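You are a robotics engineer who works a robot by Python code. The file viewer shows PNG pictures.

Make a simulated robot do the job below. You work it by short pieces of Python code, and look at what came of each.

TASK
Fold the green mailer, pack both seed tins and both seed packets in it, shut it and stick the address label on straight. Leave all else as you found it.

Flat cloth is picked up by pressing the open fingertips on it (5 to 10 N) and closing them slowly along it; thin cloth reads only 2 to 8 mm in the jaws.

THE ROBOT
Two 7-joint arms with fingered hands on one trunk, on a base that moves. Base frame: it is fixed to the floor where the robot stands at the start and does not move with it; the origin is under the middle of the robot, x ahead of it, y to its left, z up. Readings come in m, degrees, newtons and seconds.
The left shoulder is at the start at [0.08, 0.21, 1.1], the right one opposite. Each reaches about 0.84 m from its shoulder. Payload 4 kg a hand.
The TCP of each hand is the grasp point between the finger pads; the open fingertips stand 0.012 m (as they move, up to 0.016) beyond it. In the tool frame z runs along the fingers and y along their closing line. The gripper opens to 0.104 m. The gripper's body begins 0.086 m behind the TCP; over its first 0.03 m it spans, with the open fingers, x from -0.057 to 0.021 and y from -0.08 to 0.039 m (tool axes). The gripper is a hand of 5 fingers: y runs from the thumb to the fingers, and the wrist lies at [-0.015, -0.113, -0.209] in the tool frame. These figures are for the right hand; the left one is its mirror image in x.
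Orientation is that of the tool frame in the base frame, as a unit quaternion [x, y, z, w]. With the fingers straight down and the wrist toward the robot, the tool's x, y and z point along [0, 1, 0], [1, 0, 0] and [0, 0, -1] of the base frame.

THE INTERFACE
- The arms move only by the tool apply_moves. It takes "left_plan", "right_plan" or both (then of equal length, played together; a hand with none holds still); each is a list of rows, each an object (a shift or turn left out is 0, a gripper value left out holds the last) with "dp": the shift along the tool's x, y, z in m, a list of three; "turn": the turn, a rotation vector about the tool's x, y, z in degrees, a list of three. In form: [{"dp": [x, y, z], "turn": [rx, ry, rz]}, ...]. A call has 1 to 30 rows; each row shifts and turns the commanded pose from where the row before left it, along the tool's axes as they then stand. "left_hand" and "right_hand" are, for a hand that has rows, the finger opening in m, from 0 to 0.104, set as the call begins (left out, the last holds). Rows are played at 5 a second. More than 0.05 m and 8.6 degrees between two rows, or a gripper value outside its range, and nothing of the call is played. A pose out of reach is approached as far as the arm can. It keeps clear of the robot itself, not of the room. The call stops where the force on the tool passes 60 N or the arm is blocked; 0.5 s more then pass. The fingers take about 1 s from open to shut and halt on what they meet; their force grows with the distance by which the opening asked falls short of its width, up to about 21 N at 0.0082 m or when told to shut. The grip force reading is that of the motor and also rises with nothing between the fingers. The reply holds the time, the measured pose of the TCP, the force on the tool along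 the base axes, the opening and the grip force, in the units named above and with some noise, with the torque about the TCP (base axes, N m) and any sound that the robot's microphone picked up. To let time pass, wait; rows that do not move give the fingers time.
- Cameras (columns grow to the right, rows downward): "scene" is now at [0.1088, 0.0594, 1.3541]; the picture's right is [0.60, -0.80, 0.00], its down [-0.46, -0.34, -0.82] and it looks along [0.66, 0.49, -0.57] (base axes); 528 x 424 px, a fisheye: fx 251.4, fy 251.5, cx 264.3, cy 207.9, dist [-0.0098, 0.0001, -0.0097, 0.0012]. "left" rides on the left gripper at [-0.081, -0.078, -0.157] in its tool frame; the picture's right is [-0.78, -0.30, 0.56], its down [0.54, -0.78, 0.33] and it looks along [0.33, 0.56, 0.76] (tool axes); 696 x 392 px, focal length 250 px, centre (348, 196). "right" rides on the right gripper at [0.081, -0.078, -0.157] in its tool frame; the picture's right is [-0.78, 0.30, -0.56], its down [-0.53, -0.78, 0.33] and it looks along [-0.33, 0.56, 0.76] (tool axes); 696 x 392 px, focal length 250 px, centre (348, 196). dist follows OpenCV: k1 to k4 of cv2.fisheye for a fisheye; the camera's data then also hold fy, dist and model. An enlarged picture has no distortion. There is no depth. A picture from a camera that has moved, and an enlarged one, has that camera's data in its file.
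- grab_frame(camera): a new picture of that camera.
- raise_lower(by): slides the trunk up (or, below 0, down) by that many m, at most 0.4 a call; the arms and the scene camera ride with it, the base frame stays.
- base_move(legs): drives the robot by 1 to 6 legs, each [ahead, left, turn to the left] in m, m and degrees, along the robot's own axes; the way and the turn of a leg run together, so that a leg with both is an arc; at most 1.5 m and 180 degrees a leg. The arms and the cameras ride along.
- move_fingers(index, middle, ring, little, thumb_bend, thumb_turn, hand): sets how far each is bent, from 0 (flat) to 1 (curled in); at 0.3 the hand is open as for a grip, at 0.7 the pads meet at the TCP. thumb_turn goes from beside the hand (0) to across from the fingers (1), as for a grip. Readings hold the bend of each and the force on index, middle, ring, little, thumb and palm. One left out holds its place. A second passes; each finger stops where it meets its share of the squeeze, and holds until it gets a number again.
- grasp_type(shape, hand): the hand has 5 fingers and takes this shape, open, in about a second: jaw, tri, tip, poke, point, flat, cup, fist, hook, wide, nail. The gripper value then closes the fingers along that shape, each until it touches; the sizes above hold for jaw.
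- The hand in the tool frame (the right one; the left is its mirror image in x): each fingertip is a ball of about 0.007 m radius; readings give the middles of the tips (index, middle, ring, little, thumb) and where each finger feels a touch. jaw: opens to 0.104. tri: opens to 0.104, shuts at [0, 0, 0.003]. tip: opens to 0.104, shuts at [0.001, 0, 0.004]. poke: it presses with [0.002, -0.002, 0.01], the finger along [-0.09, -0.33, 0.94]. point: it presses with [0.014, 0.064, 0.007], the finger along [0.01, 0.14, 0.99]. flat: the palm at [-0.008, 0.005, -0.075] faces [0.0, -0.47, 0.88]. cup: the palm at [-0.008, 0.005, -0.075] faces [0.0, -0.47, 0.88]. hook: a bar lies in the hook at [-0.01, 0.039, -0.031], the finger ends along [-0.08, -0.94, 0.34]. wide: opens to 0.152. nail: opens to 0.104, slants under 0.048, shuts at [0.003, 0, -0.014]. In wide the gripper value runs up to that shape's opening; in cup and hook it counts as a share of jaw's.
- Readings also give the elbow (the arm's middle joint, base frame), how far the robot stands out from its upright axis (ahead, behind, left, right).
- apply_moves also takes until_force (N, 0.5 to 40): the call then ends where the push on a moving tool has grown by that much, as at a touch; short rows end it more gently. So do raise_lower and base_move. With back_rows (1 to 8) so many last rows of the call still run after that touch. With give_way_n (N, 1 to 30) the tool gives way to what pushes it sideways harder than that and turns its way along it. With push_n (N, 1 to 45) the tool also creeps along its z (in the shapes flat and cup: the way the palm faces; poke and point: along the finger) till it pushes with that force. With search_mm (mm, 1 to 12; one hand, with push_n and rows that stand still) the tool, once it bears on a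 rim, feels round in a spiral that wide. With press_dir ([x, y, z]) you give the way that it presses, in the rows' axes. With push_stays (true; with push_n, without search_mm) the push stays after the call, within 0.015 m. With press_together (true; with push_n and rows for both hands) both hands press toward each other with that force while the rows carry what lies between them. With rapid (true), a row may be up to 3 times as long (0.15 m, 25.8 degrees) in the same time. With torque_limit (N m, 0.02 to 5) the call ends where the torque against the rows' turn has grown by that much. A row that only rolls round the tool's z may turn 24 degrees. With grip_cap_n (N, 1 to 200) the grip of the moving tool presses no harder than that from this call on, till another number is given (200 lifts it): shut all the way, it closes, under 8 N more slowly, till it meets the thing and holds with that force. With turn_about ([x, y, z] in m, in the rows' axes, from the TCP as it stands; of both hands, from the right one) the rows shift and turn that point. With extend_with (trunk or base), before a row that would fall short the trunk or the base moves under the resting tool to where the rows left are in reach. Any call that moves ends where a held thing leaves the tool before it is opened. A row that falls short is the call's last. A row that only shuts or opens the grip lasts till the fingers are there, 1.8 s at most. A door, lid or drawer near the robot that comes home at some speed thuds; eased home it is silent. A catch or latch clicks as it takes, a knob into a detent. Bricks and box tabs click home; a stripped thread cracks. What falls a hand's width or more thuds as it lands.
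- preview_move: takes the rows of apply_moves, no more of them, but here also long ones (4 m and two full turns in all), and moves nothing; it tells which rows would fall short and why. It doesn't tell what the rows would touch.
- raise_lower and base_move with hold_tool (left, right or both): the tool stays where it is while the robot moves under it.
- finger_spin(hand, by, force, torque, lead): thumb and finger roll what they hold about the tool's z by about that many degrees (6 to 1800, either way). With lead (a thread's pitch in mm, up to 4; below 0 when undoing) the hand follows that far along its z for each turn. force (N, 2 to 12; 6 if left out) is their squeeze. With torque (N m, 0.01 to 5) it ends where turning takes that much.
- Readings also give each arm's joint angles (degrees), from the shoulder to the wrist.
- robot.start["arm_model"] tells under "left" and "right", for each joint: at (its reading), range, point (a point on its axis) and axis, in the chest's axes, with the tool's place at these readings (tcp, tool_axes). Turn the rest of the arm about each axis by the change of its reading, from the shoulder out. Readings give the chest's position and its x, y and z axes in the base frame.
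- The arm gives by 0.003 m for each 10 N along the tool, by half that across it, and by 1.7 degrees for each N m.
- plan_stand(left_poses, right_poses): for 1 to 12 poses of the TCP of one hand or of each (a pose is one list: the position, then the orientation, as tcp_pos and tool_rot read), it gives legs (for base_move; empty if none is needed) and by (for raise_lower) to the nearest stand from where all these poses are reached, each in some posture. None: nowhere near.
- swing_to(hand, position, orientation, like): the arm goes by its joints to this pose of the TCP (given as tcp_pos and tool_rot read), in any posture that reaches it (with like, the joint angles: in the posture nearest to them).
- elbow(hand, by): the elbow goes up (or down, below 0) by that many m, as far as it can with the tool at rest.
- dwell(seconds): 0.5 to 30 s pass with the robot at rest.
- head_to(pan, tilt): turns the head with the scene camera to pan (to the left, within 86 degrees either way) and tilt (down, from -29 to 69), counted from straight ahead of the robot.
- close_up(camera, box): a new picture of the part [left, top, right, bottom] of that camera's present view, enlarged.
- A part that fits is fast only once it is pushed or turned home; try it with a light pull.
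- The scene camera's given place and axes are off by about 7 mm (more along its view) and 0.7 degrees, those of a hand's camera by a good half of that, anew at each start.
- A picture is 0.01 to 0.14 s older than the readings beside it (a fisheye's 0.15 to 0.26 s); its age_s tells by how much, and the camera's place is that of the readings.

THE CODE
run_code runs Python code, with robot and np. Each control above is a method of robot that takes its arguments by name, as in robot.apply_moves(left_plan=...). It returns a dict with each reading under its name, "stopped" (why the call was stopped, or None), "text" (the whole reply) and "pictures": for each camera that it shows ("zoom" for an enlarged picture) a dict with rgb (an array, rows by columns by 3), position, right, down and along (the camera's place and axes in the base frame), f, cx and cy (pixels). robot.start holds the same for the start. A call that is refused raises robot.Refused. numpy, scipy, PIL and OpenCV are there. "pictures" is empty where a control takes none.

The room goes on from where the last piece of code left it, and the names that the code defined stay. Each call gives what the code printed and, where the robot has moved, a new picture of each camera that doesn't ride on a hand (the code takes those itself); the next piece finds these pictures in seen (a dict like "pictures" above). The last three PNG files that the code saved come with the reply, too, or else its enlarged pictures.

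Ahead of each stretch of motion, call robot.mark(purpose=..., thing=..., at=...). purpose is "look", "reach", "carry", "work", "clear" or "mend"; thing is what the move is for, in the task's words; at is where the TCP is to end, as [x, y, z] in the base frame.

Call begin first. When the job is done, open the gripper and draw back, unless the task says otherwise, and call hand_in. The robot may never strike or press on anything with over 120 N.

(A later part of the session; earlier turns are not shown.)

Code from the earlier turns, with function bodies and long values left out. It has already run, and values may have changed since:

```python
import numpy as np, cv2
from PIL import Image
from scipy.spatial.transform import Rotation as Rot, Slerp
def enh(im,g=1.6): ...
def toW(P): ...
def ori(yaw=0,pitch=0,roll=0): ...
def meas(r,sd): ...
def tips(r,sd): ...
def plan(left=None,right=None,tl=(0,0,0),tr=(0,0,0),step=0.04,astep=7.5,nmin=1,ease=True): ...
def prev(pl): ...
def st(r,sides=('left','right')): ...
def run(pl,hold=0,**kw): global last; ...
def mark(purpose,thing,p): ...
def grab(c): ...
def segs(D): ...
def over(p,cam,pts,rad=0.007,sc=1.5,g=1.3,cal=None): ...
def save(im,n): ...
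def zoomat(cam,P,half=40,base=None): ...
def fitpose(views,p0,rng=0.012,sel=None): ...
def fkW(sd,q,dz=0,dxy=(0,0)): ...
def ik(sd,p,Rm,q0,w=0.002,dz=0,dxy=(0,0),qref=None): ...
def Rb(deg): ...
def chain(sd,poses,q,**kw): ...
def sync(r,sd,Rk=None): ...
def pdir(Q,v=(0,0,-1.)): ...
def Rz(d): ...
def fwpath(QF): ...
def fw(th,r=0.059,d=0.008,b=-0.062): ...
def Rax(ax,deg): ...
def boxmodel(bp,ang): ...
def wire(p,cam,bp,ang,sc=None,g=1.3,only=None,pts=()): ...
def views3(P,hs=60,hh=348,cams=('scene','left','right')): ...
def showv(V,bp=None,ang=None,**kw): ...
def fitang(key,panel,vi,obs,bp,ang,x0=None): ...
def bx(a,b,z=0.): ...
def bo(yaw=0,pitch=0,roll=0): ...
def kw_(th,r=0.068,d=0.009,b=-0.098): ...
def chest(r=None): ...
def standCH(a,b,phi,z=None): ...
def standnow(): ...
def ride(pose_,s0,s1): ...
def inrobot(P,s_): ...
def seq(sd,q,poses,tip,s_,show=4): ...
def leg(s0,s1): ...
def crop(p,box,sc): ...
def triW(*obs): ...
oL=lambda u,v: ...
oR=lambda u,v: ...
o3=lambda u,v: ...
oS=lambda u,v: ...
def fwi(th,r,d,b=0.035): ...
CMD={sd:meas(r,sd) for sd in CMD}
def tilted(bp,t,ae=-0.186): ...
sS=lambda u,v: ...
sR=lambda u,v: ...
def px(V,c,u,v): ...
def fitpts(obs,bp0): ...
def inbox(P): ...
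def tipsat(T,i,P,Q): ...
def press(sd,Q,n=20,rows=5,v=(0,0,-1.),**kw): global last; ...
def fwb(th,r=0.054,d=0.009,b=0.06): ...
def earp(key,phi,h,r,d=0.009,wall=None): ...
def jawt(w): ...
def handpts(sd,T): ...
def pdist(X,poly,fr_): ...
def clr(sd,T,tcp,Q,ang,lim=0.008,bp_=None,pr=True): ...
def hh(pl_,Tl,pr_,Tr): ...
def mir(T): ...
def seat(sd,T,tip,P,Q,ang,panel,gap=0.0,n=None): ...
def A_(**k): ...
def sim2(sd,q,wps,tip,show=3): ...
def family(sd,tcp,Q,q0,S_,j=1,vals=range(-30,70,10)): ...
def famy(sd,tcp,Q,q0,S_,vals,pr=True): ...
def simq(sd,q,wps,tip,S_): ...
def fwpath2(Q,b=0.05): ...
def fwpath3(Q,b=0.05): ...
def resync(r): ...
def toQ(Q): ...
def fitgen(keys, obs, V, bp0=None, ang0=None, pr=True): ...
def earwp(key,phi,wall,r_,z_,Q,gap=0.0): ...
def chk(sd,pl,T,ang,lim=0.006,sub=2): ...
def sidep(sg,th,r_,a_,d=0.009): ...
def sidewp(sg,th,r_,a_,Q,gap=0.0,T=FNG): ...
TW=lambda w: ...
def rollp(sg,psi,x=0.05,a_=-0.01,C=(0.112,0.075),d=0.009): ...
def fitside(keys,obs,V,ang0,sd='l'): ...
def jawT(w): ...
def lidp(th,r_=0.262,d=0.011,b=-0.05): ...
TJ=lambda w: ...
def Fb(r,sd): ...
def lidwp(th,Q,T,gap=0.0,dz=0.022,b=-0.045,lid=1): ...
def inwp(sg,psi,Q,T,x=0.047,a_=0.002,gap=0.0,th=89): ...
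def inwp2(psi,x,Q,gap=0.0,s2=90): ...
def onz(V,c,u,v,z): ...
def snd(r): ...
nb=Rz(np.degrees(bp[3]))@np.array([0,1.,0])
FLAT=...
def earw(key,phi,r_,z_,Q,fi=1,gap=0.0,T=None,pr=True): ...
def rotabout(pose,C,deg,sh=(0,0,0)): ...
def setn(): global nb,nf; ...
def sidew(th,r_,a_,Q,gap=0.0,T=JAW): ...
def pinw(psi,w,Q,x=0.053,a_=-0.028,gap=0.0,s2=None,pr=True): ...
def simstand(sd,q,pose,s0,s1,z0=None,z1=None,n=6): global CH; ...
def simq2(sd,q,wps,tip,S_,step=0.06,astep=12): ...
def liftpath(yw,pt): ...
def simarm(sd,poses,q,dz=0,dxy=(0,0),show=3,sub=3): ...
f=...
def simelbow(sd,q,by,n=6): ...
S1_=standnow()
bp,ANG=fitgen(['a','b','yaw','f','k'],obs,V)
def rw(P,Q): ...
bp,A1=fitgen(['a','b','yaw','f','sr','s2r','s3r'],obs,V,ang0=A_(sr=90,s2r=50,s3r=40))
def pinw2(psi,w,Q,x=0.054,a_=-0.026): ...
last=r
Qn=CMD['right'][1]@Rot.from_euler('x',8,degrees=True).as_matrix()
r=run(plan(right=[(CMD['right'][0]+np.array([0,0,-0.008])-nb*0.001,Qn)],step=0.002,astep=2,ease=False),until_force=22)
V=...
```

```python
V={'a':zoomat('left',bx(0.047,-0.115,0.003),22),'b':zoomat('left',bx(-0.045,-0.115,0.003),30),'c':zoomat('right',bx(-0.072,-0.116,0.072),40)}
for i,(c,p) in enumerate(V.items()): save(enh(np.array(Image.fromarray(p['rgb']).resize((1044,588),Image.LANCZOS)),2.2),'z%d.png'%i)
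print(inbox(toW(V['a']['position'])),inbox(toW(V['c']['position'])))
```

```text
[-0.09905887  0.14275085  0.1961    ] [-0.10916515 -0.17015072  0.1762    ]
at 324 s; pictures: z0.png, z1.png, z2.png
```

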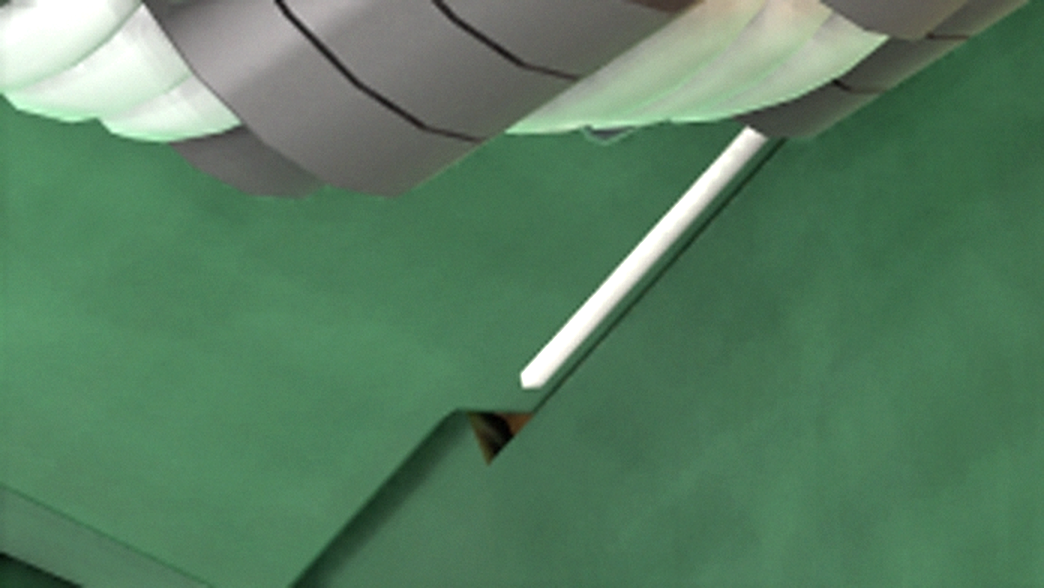

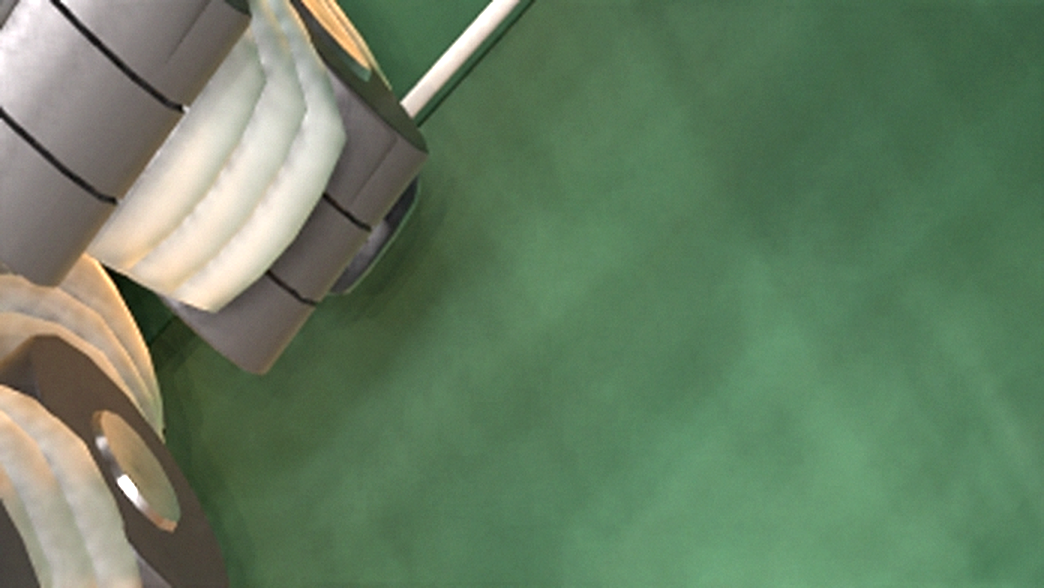

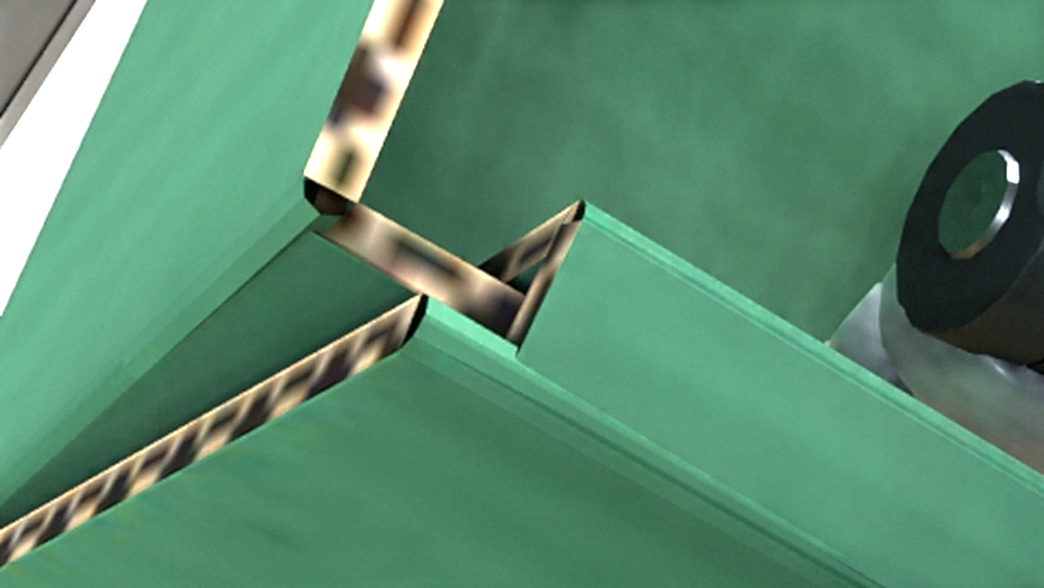

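```python
V={'scene':zoomat('scene',bx(-0.02,-0.06,0.05),50),'right':grab('right'),'left':grab('left')}
TRn=np.array(last['right_fingertips']); pRn=meas(last,'right')
res=[]
for k in (0,1,2):
  for yw in (-75,-60,-45,-30,-15):
    for pt in (-35,-20,-5):
      for ro in (-20,0,20):
        Q=bo(yw,pt,ro); tip=mir(FLAT[k]); P=bx(-0.060,-0.1135,0.081); tcp=P-Q@tip
        oth=[inbox(tcp+Q@mir(t)) for j,t in enumerate(FLAT) if j!=k]
        c=clr('left',FLAT,tcp,Q,A_(sr=90,s2r=90,s3r=90,wr=65),0.02); fr=c.get('front',(0,20))
        res.append((min(hh((tcp,Q),FLAT,pRn,TRn)[2],fr[1]+6),k,yw,pt,ro,hh((tcp,Q),FLAT,pRn,TRn),c.get('front'),c.get('s2r')))
res.sort(key=lambda x:-x[0])
for x in res[:14]: print(x)
showv(V,bp,A_(sr=90,s2r=90,s3r=90,wr=65))
```

```text
(18, 2, -30, -20, 20, ('r7', 'palm', 18), ('m6', 13), ('r7', 0))
(18, 2, -30, -5, 20, ('m7', 't3', 18), ('m6', 12), ('r7', 0))
(17, 2, -30, -5, 0, ('m7', 't2', 17), ('r7', 15), ('r7', 0))
(16, 2, -30, -5, -20, ('m7', 't2', 16), ('l7', 14), ('r7', 0))
(14, 2, -45, -20, 20, ('l7', 'palm', 14), ('m6', 8), ('r7', 0))
(14, 2, -30, -20, 0, ('l7', 'palm', 14), ('r7', 15), ('r7', 0))
(13, 1, -15, -5, -20, ('r7', 'palm', 13), ('l7', 8), ('m7', 0))
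(13, 2, -45, -5, 20, ('l7', 'palm', 15), ('m6', 7), ('r7', 0))
(13, 2, -15, -5, 20, ('m7', 't3', 13), ('r6', 13), ('r7', 0))
(12, 2, -30, -20, -20, ('l7', 'palm', 12), ('r7', 15), ('r7', 0))
(12, 2, -15, -20, -20, ('m7', 't2', 12), ('r7', 15), ('r7', 0))
(12, 2, -15, -5, 0, ('m7', 't3', 12), ('r6', 14), ('r7', 0))
(11, 1, -15, -20, -20, ('r7', 'palm', 11), ('m7', 15), ('m7', 0))
(11, 1, -15, -5, 0, ('r7', 'palm', 11), ('m6', 15), ('m7', 0))
at 324 s; pictures: z0.png, z1.png, z2.png
```

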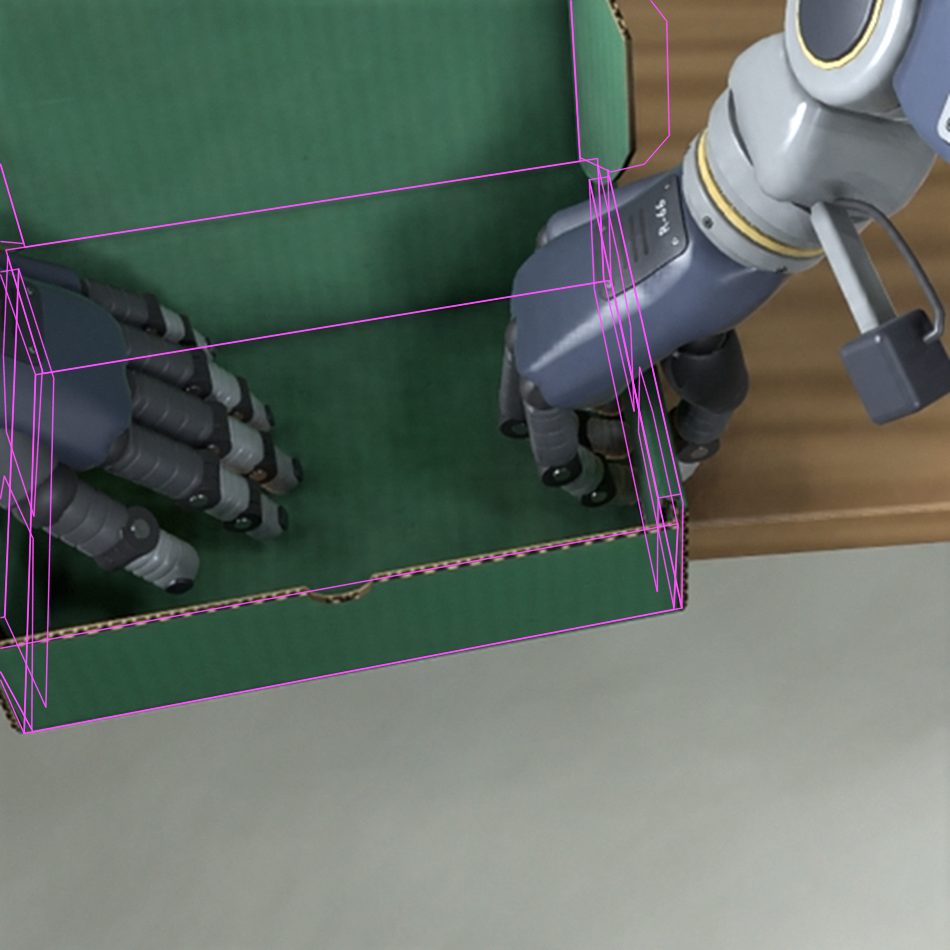

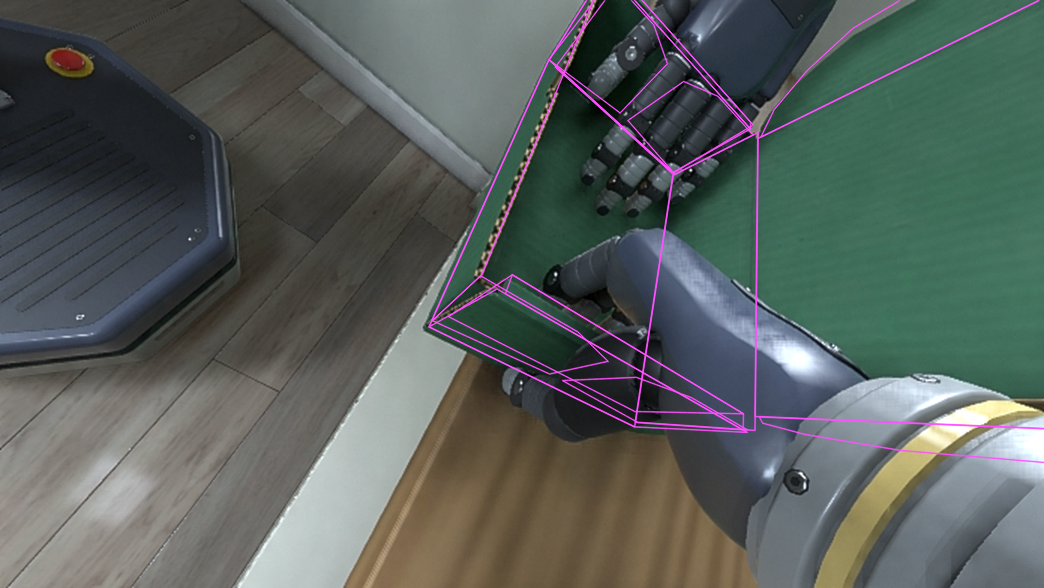

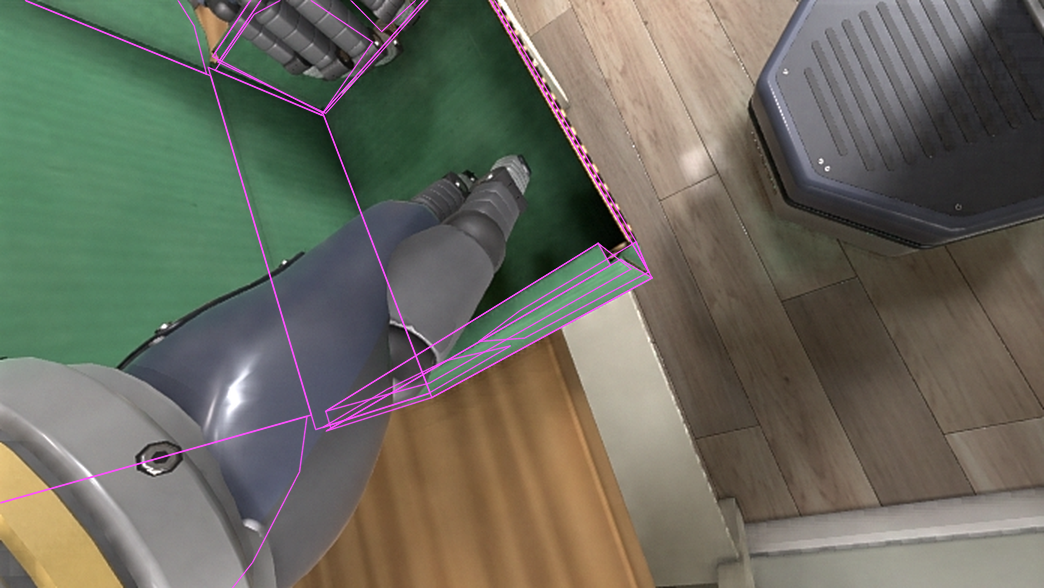

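```python
Vz={'right':zoomat('right',bx(-0.06,-0.112,0.072),60),'scene':zoomat('scene',bx(-0.06,-0.112,0.072),14)}
sync(last,'left',CMD['left'][1]); CMD['left']=(CMD['left'][0],meas(last,'left')[1])
FR=mir(FLAT[2])
for QT in (bo(-30,-20,10),bo(-30,-10,10)):
    PT=bx(-0.059,-0.1105,0.081); 
    wpT=[(bx(0.02,0.015,0.06),ori(-76,-22)),(bx(-0.02,-0.02,0.105),bo(-62,-18,3)),(bx(-0.064,-0.08,0.105),bo(-36,-16,9)),(PT+np.array([0,0,0.006]),QT)]
    pl=plan(left=wpT,tl=FR,step=0.035); chk('left',pl,FLAT,A_(sr=90,s2r=90,s3r=90,wr=75),0.015); print(min(hh(p,FLAT,pRn,TRn)[2] for p in pl['left']))
    print(simq('left',np.array(last['left_joint angles']),wpT,FR,S1_)[1]); print(prev(pl)['stopped'])
for i,(c,p) in enumerate(Vz.items()): save(over(p,c,[bx(-0.071,-0.109,0.073),bx(-0.071,-0.118,0.073),bx(-0.05,-0.109,0.073)],rad=0.0007,sc=1.8 if c=='scene' else 1.5,g=1.8),'z%d.png'%i)
```

```text
left 11 rows {'base': ('m7', -4, 'row1'), 's2l': ('t4', 13, 'row1'), 's3l': ('t4', 13, 'row1'), 'bench': ('m7', -1, 'row1'), 'front': ('m7', 10, 'row10'), 'efr': ('m7', 6, 'row11'), 'sr': ('m7', 2, 'row11'), 's2r': ('m7', 2, 'row11'), 's3r': ('r7', 6, 'row11')}
13
ey0.16 err0.000 q4min64 marg11 q[ -27.   23.  -11.   91.  -11. -100.   15.]
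11 rows: every row is in reach
left fingertips at the last pose, as now bent (base frame): [[0.359, 0.494, 0.87], [0.367, 0.518, 0.866], [0.36, 0.537, 0.878], [0.345, 0.556, 0.902], [0.329, 0.459, 0.899]]
None
left 11 rows {'base': ('m7', -4, 'row1'), 's2l': ('t4', 13, 'row1'), 's3l': ('t4', 13, 'row1'), 'bench': ('m7', -1, 'row1'), 'front': ('m7', 11, 'row10'), 'efr': ('m7', 7, 'row10'), 'sr': ('m7', 3, 'row10'), 's2r': ('m7', 3, 'row10'), 's3r': ('r7', 6, 'row11')}
12
ey0.19 err0.000 q4min64 marg11 q[-27.  13. -12.  97. -15. -87.  16.]
11 rows: every row is in reach
left fingertips at the last pose, as now bent (base frame): [[0.359, 0.494, 0.87], [0.368, 0.518, 0.867], [0.359, 0.537, 0.878], [0.341, 0.557, 0.899], [0.323, 0.46, 0.893]]
None
at 324 s; pictures: scene, z0.png, z1.png
```

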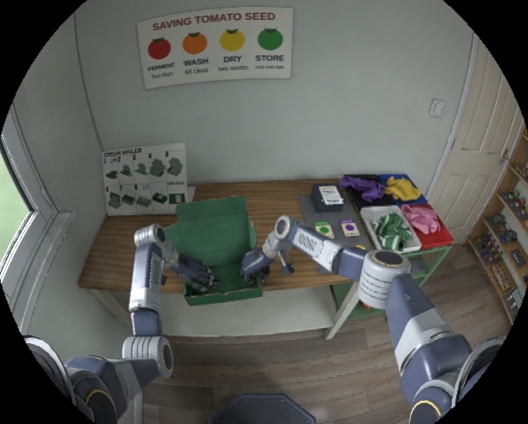

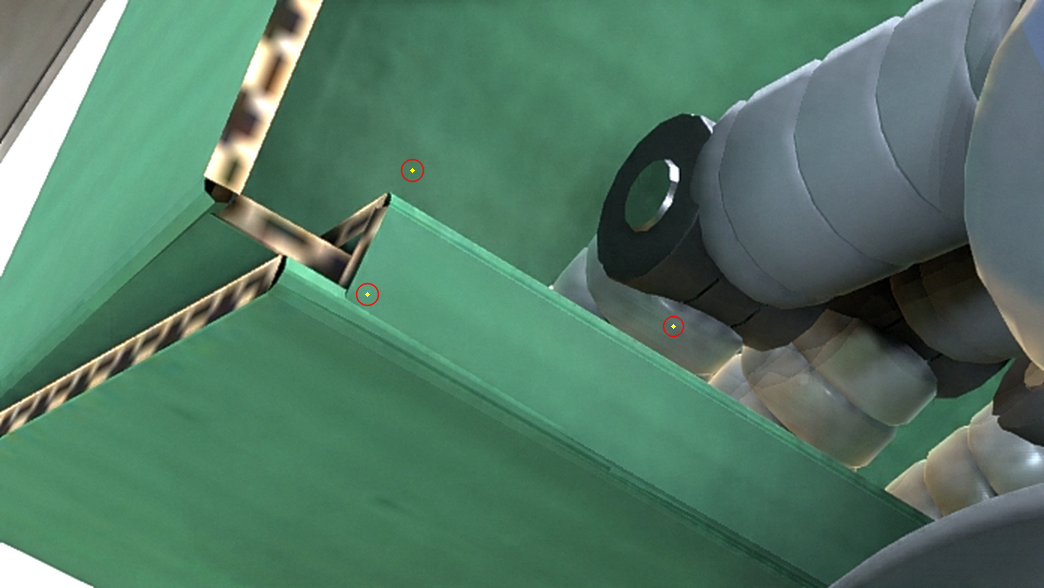

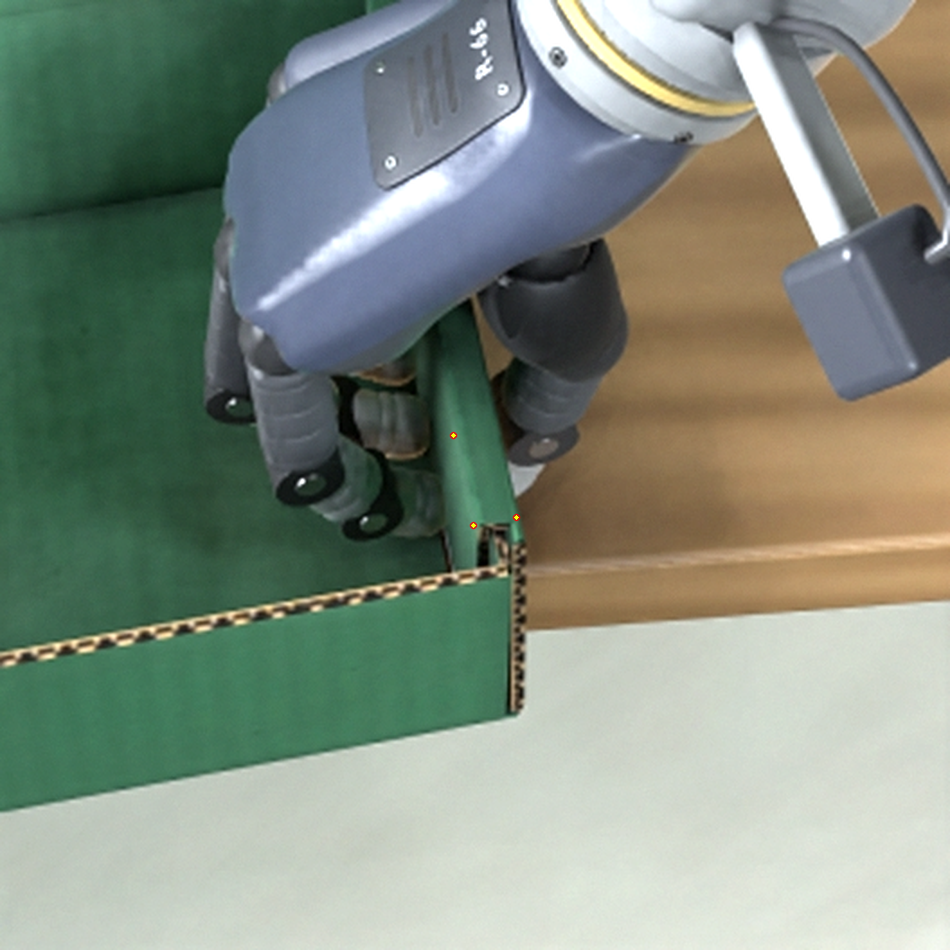

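```python
QT=bo(-30,-12,5); PT=bx(-0.059,-0.1115,0.080)
wpT=[(bx(0.022,0.018,0.06),ori(-76,-22)),(bx(-0.02,-0.02,0.108),bo(-62,-16,2)),(bx(-0.066,-0.085,0.107),bo(-36,-12,4)),(PT+np.array([0,0,0.007]),QT)]
mark('reach','green mailer right inner wall',PT-QT@FR)
r=run(plan(left=wpT,tl=FR,step=0.035)); st(r,['right']); print([inbox(t).round(4) for t in tips(r,'left')],r['left_fingertips'])
V={'scene':zoomat('scene',bx(-0.06,-0.112,0.072),25),'right':zoomat('right',bx(-0.06,-0.112,0.075),130),'left':zoomat('left',bx(-0.06,-0.112,0.072),150)}
for i,(c,p) in enumerate(V.items()): save(over(p,c,[tips(r,'left')[2]],sc=1.8 if c=='scene' else 1.5,g=1.6),'z%d.png'%i)
```

```text
t 326.3 stopped: None
  left p [-0.312  -0.0713  0.0754] err [-1.9 -0.7 -6.1] 2.7deg F [-0.1  0.3  1.5] w 0.0 ff [0.0, 0.0, 1.6, 0.0, 0.0, 0.1] q [-25.6, 15.4, -11.1, 95.6, -10.0, -90.7, 14.8] elb [-0.58  0.13  0.18]
  + left_touch [None, None, [0.0298, 0.0986, -0.0206], None, None]
  + right_touch [[0.008, 0.0032, 0.0009], [-0.012, 0.0037, -0.0007], [-0.0295, 0.0051, -0.0032], None, [0.0003, -0.0068, 0.0017]]
  + left joints allow a turn about the tool's z of [140.0, -70.0]
t 326.3 stopped: None
  right p [-0.167  -0.0809  0.0112] err [ 1.4  0.3 11.3] 0.7deg F [-4.7 -4.  22.8] w 0.0047 ff [8.3, 3.5, 7.1, 0.1, 22.0, 0.0] q [-0.5, 63.6, -88.3, 26.5, 110.1, -58.8, -83.5] elb [-0.4  -0.3   0.34]
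  + left_touch [None, None, [0.0298, 0.0986, -0.0206], None, None]
  + right_touch [[0.008, 0.0032, 0.0009], [-0.012, 0.0037, -0.0007], [-0.0295, 0.0051, -0.0032], None, [0.0003, -0.0068, 0.0017]]
  + left joints allow a turn about the tool's z of [140.0, -70.0]
[array([-0.0829, -0.1499,  0.0743]), array([-0.0652, -0.1331,  0.0695]), array([-0.0613, -0.1111,  0.079 ]), array([-0.0664, -0.0848,  0.0999]), array([-0.1289, -0.1606,  0.103 ])] [[-0.0117, 0.0973, -0.0247], [0.0111, 0.1057, -0.0191], [0.033, 0.0965, -0.024], [0.0554, 0.0749, -0.0375], [-0.0405, 0.0561, -0.0477]]
at 326 s; pictures: scene, z0.png, z1.png, z2.png
```

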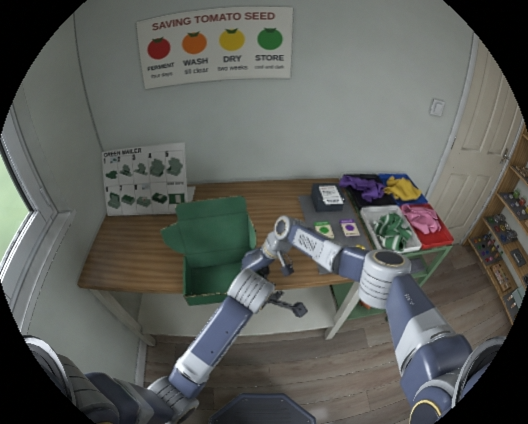

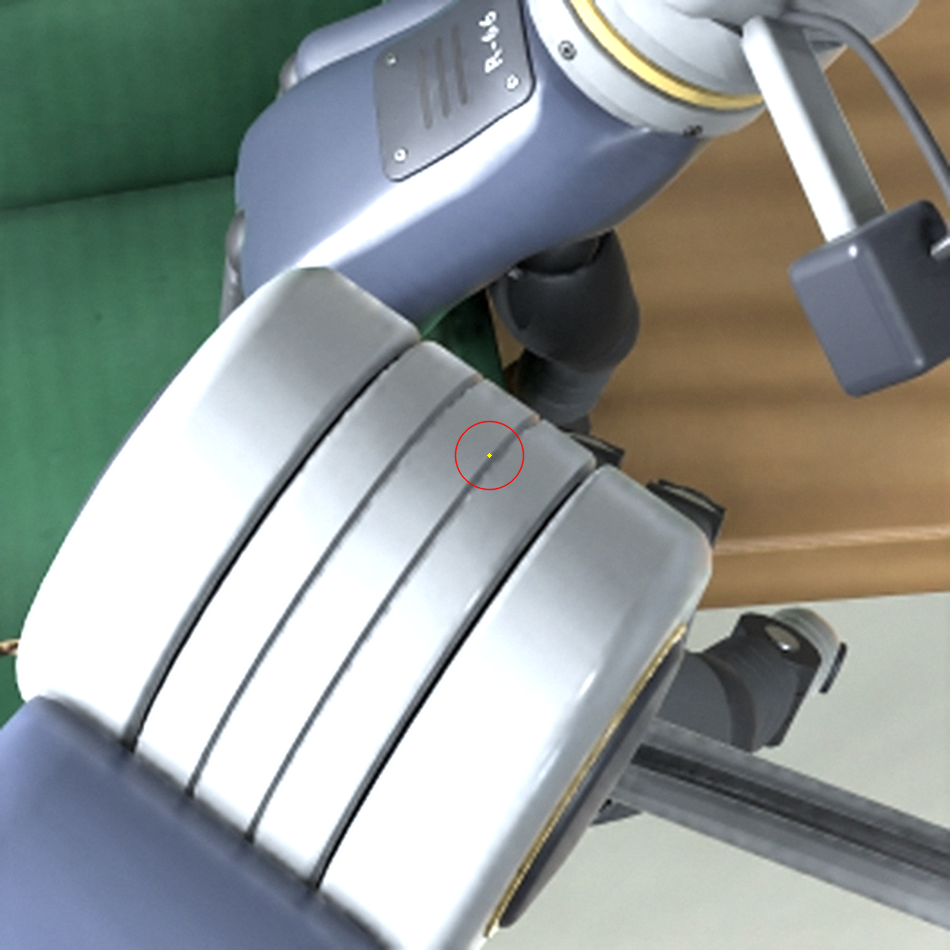

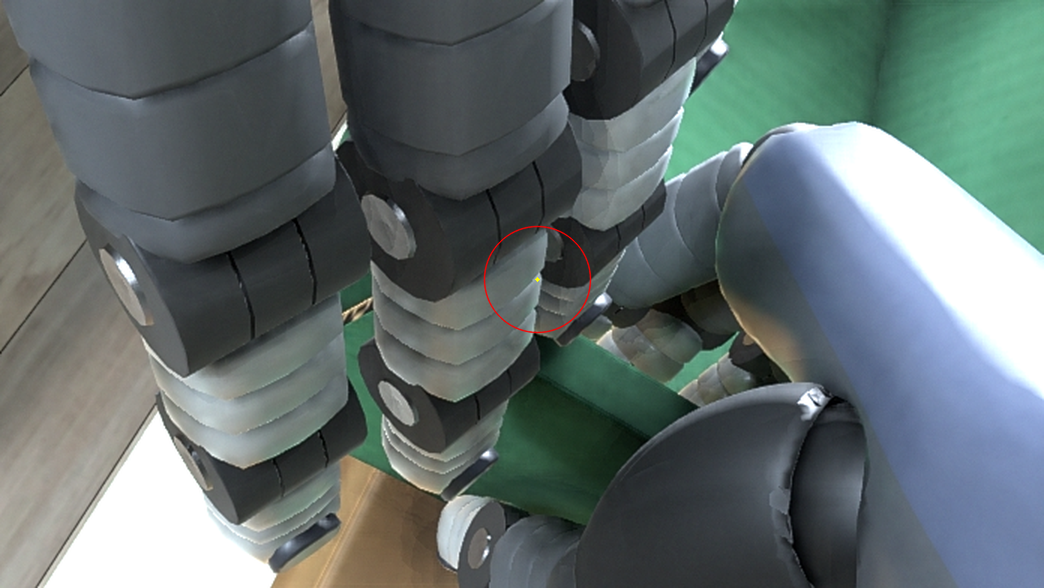

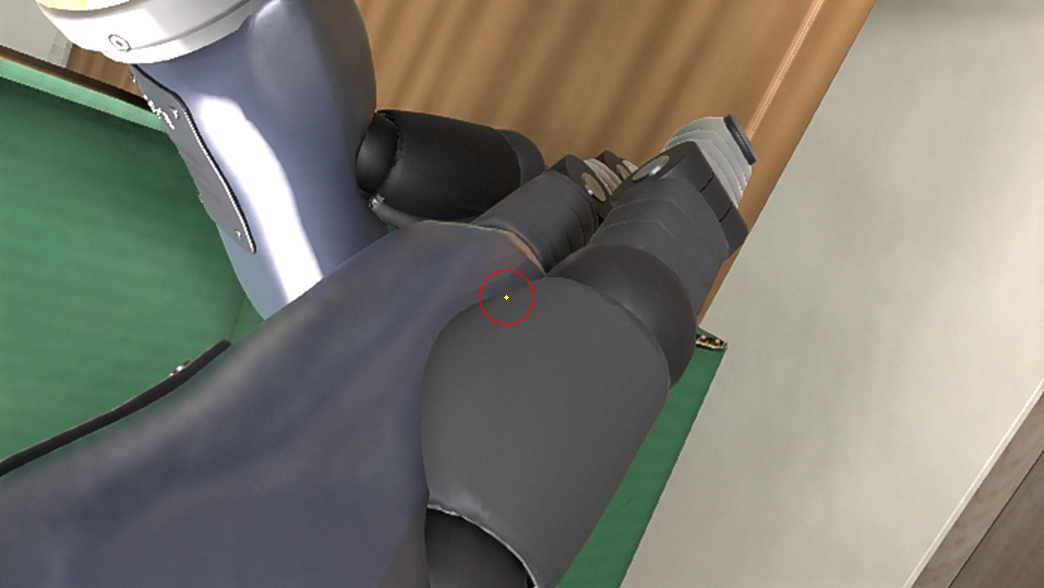

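```python
resync_l=meas(last,'left'); CMD['left']=resync_l
mark('work','green mailer right inner wall',CMD['left'][0]+np.array([0,0,-0.012]))
r=run(plan(left=[(CMD['left'][0]+np.array([0,0,-0.012])-nb*0.0005,CMD['left'][1])],step=0.003,ease=False),until_force=18); st(r,['right']); print([inbox(t).round(4) for t in tips(r,'left')],snd(r),Fb(r,'left'))
V={'right':zoomat('right',bx(-0.06,-0.112,0.075),130),'scene':zoomat('scene',bx(0,0,0.04),70)}
for i,(c,p) in enumerate(V.items()): save(over(p,c,[],sc=1.8 if c=='scene' else 1.5,g=1.6),'z%d.png'%i)
```

```text
t 327.8 stopped: None
  left p [-0.312  -0.0706  0.0678] err [-0.   1.1  4.4] 2.0deg F [-0.4  3.9 10. ] w 0.0 ff [0.0, 0.1, 12.2, 0.0, 0.0, 0.1] q [-25.7, 13.5, -11.4, 95.7, -11.4, -87.3, 15.8] elb [-0.58  0.13  0.18]
  + left_touch [None, None, [0.0325, 0.1017, -0.0233], None, None]
  + right_touch [[0.0085, 0.003, 0.0003], [-0.0117, 0.0044, 0.0005], [-0.0289, 0.0049, -0.0036], None, [0.0009, -0.0052, 0.0021]]
  + left joints allow a turn about the tool's z of [140.0, -70.0]
  + heard click, click
t 327.8 stopped: None
  right p [-0.1663 -0.0794  0.011 ] err [ 2.2  1.8 11.1] 0.6deg F [-2.8 -3.5 22.8] w 0.0047 ff [8.7, 3.3, 6.7, 0.0, 21.4, 0.0] q [-0.6, 63.6, -88.2, 26.2, 110.1, -58.8, -83.6] elb [-0.39 -0.31  0.34]
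  + left_touch [None, None, [0.0325, 0.1017, -0.0233], None, None]
  + right_touch [[0.0085, 0.003, 0.0003], [-0.0117, 0.0044, 0.0005], [-0.0289, 0.0049, -0.0036], None, [0.0009, -0.0052, 0.0021]]
  + left joints allow a turn about the tool's z of [140.0, -70.0]
  + heard click, click
[array([-0.0827, -0.1492,  0.07  ]), array([-0.0649, -0.1324,  0.0657]), array([-0.0592, -0.1097,  0.0752]), array([-0.0671, -0.0839,  0.0956]), array([-0.1297, -0.1596,  0.0973])] ['heard: click, click'] [ 0.   3.9 10. ]
at 328 s; pictures: scene, z0.png, z1.png
```

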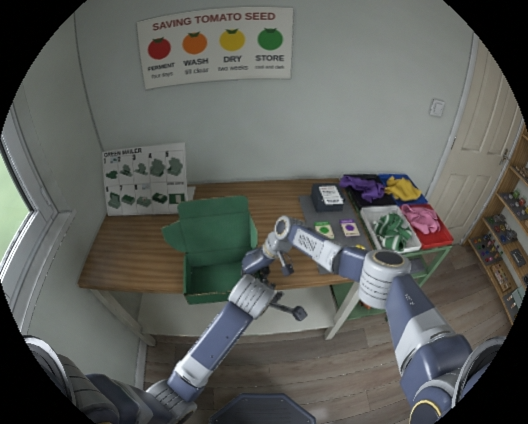

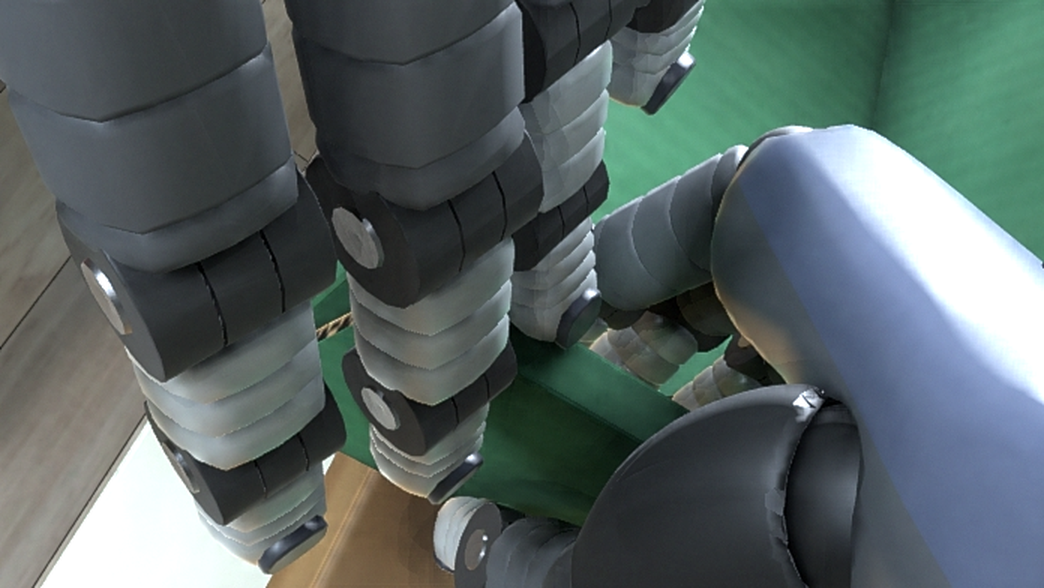

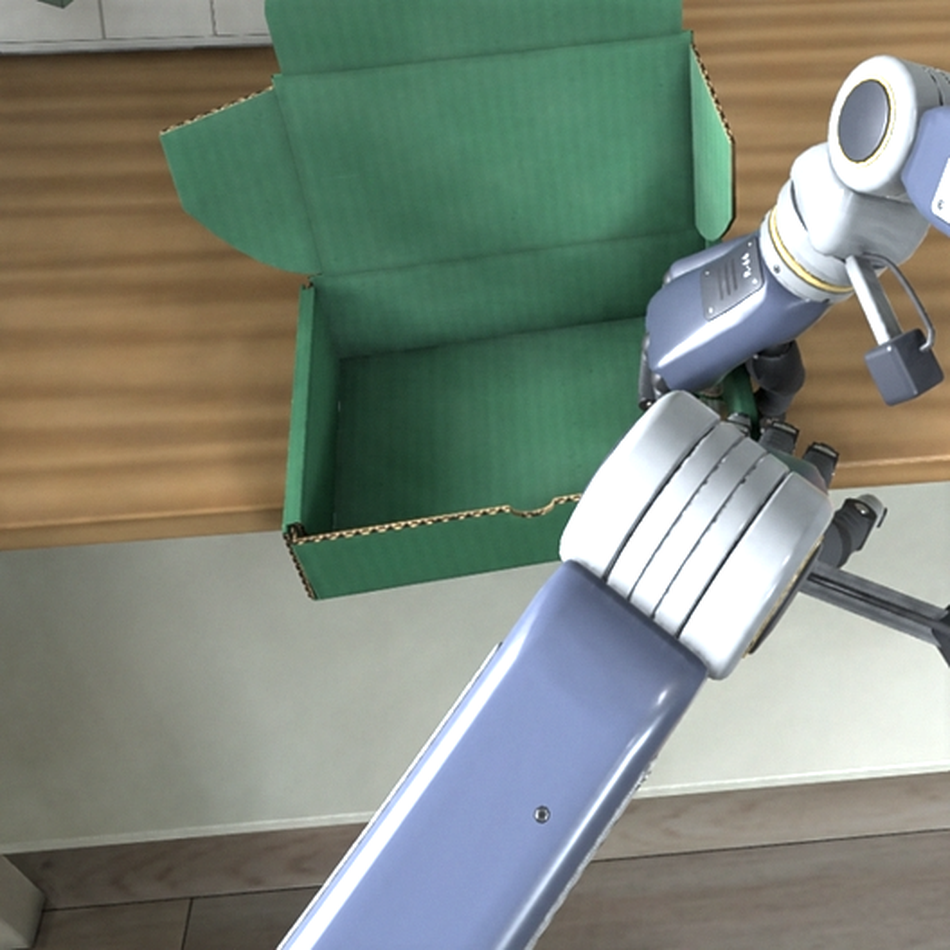

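```python
ANG.update(sr=90,s2r=90,s3r=90,wr=75,efr=90,ekr=90)
qR0=np.array(last['right_joint angles']); qL0=np.array(last['left_joint angles']); pR=meas(last,'right')
def packpath(B,yb=0):
    Bc=np.array([B[0],B[1],0]); d=Rz(yb-np.degrees(bp[3])); P=lambda *x: np.array(x,float)
    pb=(Bc+d@(pR[0]-np.r_[bp[:2],0]),d@pR[1]); o=[('box',[pb])]
    for nm,g,yw,bb,zz in (('plum',(-0.09,-0.345),25,0.032,0.015),('pear',(-0.09,-0.45),20,-0.032,0.015),('striped',(0.035,-0.35),90,0,0.035),('grape',(0.035,-0.46),90,0,0.04)):
        o.append((nm,[(P(g[0]-0.02,g[1]+0.05,0.12),ori(yw*0.8+10,0)),(P(*g,0.018),ori(yw,0))]))
        o.append(('in',[(P(g[0]-0.02,g[1]+0.03,0.11),ori(yw*0.8,0)),(Bc+P(-0.01,bb,0.12),ori(10,0)),(Bc+P(0,bb,zz),ori(10,0)),(Bc+P(-0.01,bb,0.12),ori(10,0))]))
    return o
for S in ((-0.53,-0.2,0),(-0.53,-0.22,-8),(-0.55,-0.2,8),(-0.53,-0.17,-8)):
    q=simstand('right',qR0,pR,S1_,S,n=5); print(S,q.round(0),inrobot(fkW('right',q)[2][3],S))
    for nm,wps in packpath((-0.06,-0.125)):
        q,t=simq2('right',q,wps,np.zeros(3),S); print('   ',nm,q.round(0),f(t))
CH=None
```

```text
(-0.53, -0.2, 0) [   3.   64. -110.   73.   79.  -35.  -20.] [ 0.35 -0.25  0.35]
    box [  30.   65. -111.   73.   94.  -40.  -48.] ey0.28 e0.000 q4 73 mg35 q2 64
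    plum [  62.   56. -121.   98.   23.  -40.   44.] ey0.39 e0.000 q4 88 mg26 q2 56
    in [ -1.  56. -83.  84.  20. -81.  74.] ey0.22 e0.000 q4 69 mg30 q2 48
    pear [  77.   61. -122.   96.   37.  -31.   27.] ey0.28 e0.000 q4 95 mg25 q2 51
    in [ 13.  50. -85.  94.  17. -82.  67.] ey0.28 e0.000 q4 81 mg27 q2 43
    striped [ 24.  59. -79.  34. 103. -68. -94.] ey0.32 e0.000 q4 34 mg45 q2 53
    in [  6.  53. -84.  89.  18. -82.  71.] ey0.25 e0.000 q4 55 mg33 q2 49
    grape [  29.   63.  -81.   21.  110.  -76. -109.] ey0.32 e0.000 q4 21 mg39 q2 54
    in [  6.  55. -86.  89.  19. -81.  72.] ey0.26 e0.000 q4 46 mg34 q2 50
(-0.53, -0.22, -8) [ -12.   64. -105.   62.   88.  -36.  -29.] [ 0.35 -0.17  0.35]
    box [  14.   63. -105.   64.   96.  -42.  -51.] ey0.21 e0.000 q4 64 mg40 q2 63
    plum [  42.   58. -117.   92.   25.  -40.   49.] ey0.33 e0.000 q4 80 mg30 q2 58
    in [-15.  63. -84.  73.  27. -75.  75.] ey0.15 e0.000 q4 57 mg34 q2 55
    pear [  59.   61. -119.   92.   35.  -33.   35.] ey0.22 e0.000 q4 85 mg28 q2 59
    in [ -2.  58. -86.  84.  23. -77.  71.] ey0.21 e0.000 q4 71 mg32 q2 51
    striped [  3.  62. -75.  17. 107. -69. -99.] ey0.25 e0.000 q4 17 mg46 q2 60
    in [ -9.  61. -86.  79.  26. -76.  74.] ey0.19 e0.000 q4 44 mg39 q2 56
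    grape [   7.   65.  -77.    2.  113.  -78. -115.] ey0.26 e0.002 q4 2 mg37 q2 61
    in [ -9.  62. -88.  79.  27. -75.  75.] ey0.19 e0.000 q4 38 mg40 q2 58
(-0.55, -0.2, 8) [  14.   64. -112.   77.   77.  -34.  -17.] [ 0.34 -0.3   0.35]
    box [  41.   65. -113.   76.   94.  -39.  -48.] ey0.33 e0.000 q4 76 mg33 q2 65
    plum [  74.   57. -122.   99.   23.  -38.   42.] ey0.43 e0.000 q4 91 mg25 q2 57
    in [  9.  53. -83.  87.  17. -83.  73.] ey0.26 e0.000 q4 73 mg28 q2 46
    pear [  88.   62. -123.   97.   39.  -30.   24.] ey0.32 e0.000 q4 97 mg18 q2 49
    in [ 25.  48. -85.  97.  15. -83.  65.] ey0.32 e0.000 q4 84 mg15 q2 41
    striped [ 36.  59. -81.  37. 103. -68. -93.] ey0.36 e0.000 q4 37 mg44 q2 50
    in [ 17.  51. -84.  93.  16. -83.  70.] ey0.30 e0.000 q4 57 mg32 q2 46
    grape [  40.   62.  -82.   24.  109.  -77. -109.] ey0.36 e0.000 q4 24 mg38 q2 51
    in [ 17.  52. -86.  93.  17. -83.  71.] ey0.30 e0.000 q4 48 mg32 q2 48
(-0.53, -0.17, -8) [  -1.   63. -108.   70.   85.  -37.  -30.] [ 0.35 -0.22  0.35]
    box [  22.   63. -106.   67.   98.  -45.  -57.] ey0.26 e0.000 q4 67 mg38 q2 63
    plum [  52.   59. -117.   92.   32.  -36.   37.] ey0.37 e0.000 q4 82 mg30 q2 59
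    in [ -5.  59. -85.  82.  24. -77.  72.] ey0.20 e0.000 q4 67 mg33 q2 51
    pear [  65.   63. -119.   89.   47.  -29.   19.] ey0.27 e0.000 q4 89 mg28 q2 56
    in [  9.  55. -87.  91.  22. -76.  66.] ey0.26 e0.000 q4 78 mg32 q2 48
    striped [   7.   63.  -75.   13.  108.  -73. -105.] ey0.26 e0.000 q4 13 mg42 q2 57
    in [  2.  58. -87.  87.  23. -76.  70.] ey0.24 e0.000 q4 42 mg39 q2 53
    grape [  12.   66.  -78.    2.  112.  -80. -118.] ey0.29 e0.010 q4 2 mg35 q2 59
    in [  2.  59. -89.  87.  25. -76.  71.] ey0.24 e0.000 q4 36 mg39 q2 55
at 328 s; pictures: none, as the robot has not moved
```

```python
S3_=(-0.535,-0.195,4)
CMD['left']=(CMD['left'][0],CMD['left'][1])
wpC=[(bx(-0.066,-0.10,0.11),bo(-32,-10,4)),(np.array([-0.27,0.0,0.135]),ori(-42,-5)),(np.array([-0.27,0.09,0.135]),ori(-58,0))]
q,t=simq('left',np.array(last['left_joint angles']),wpC,FR,S1_); print(t); pe=fkW('left',q)[:2]; q=simstand('left',q,pe,S1_,S3_); print(q.round(0),inrobot(fkW('left',q)[2][3],S3_)); CH=None
mark('clear','green mailer right inner wall',wpC[-1][0]-wpC[-1][1]@FR)
pl=plan(left=wpC,tl=FR,step=0.04); n=len(pl['left']); mR=meas(last,'right'); R0_=CMD['right']; R1_=(mR[0]+np.array([0,0,0.0005]),CMD['right'][1])
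pl['right']=[(R0_[0]+(R1_[0]-R0_[0])*np.clip((i-0.5)/(n-3),0,1),R0_[1]) for i in range(n)]
r=run(pl)
V={'scene':zoomat('scene',bx(0,-0.03,0.04),70),'left':grab('left')}; showv(V,bp,ANG)
```

```text
ey0.19 err0.000 q4min100 marg9 q[   8.    3.   22.  112.   37. -106.  -70.]
[ -34.  -26.   85.  113.   67. -113.  -89.] [-0.04  0.27  0.21]
t 330.5 stopped: None
  left p [-0.346   0.1571  0.1092] err [ 2.9  1.3 -2.3] 0.4deg F [-0.2  0.5 -0.4] w 0.0 ff [0.1, 0.1, 0.0, 0.0, 0.0, 0.0] q [8.3, 2.6, 22.1, 112.6, 37.6, -106.7, -70.0] elb [-0.63  0.14  0.17]
  right p [-0.1658 -0.0789  0.0124] err [0.4 0.5 0.9] 0.2deg F [-0.2 -0.4  4. ] w 0.0052 ff [9.1, 2.9, 4.5, 0.1, 17.2, 0.1] q [-0.3, 63.9, -88.3, 27.2, 109.5, -58.9, -82.3] elb [-0.39 -0.31  0.34]
  + right_touch [[0.0078, 0.0046, 0.001], [-0.0106, 0.0041, -0.0009], [-0.0297, 0.0037, -0.0036], None, [0.0016, -0.0047, 0.0015]]
  + left joints allow a turn about the tool's z of [10.0, -130.0]
  + right joints allow a turn about the tool's z of [30.0, -10.0]
at 330 s; pictures: scene, z0.png, z1.png
```

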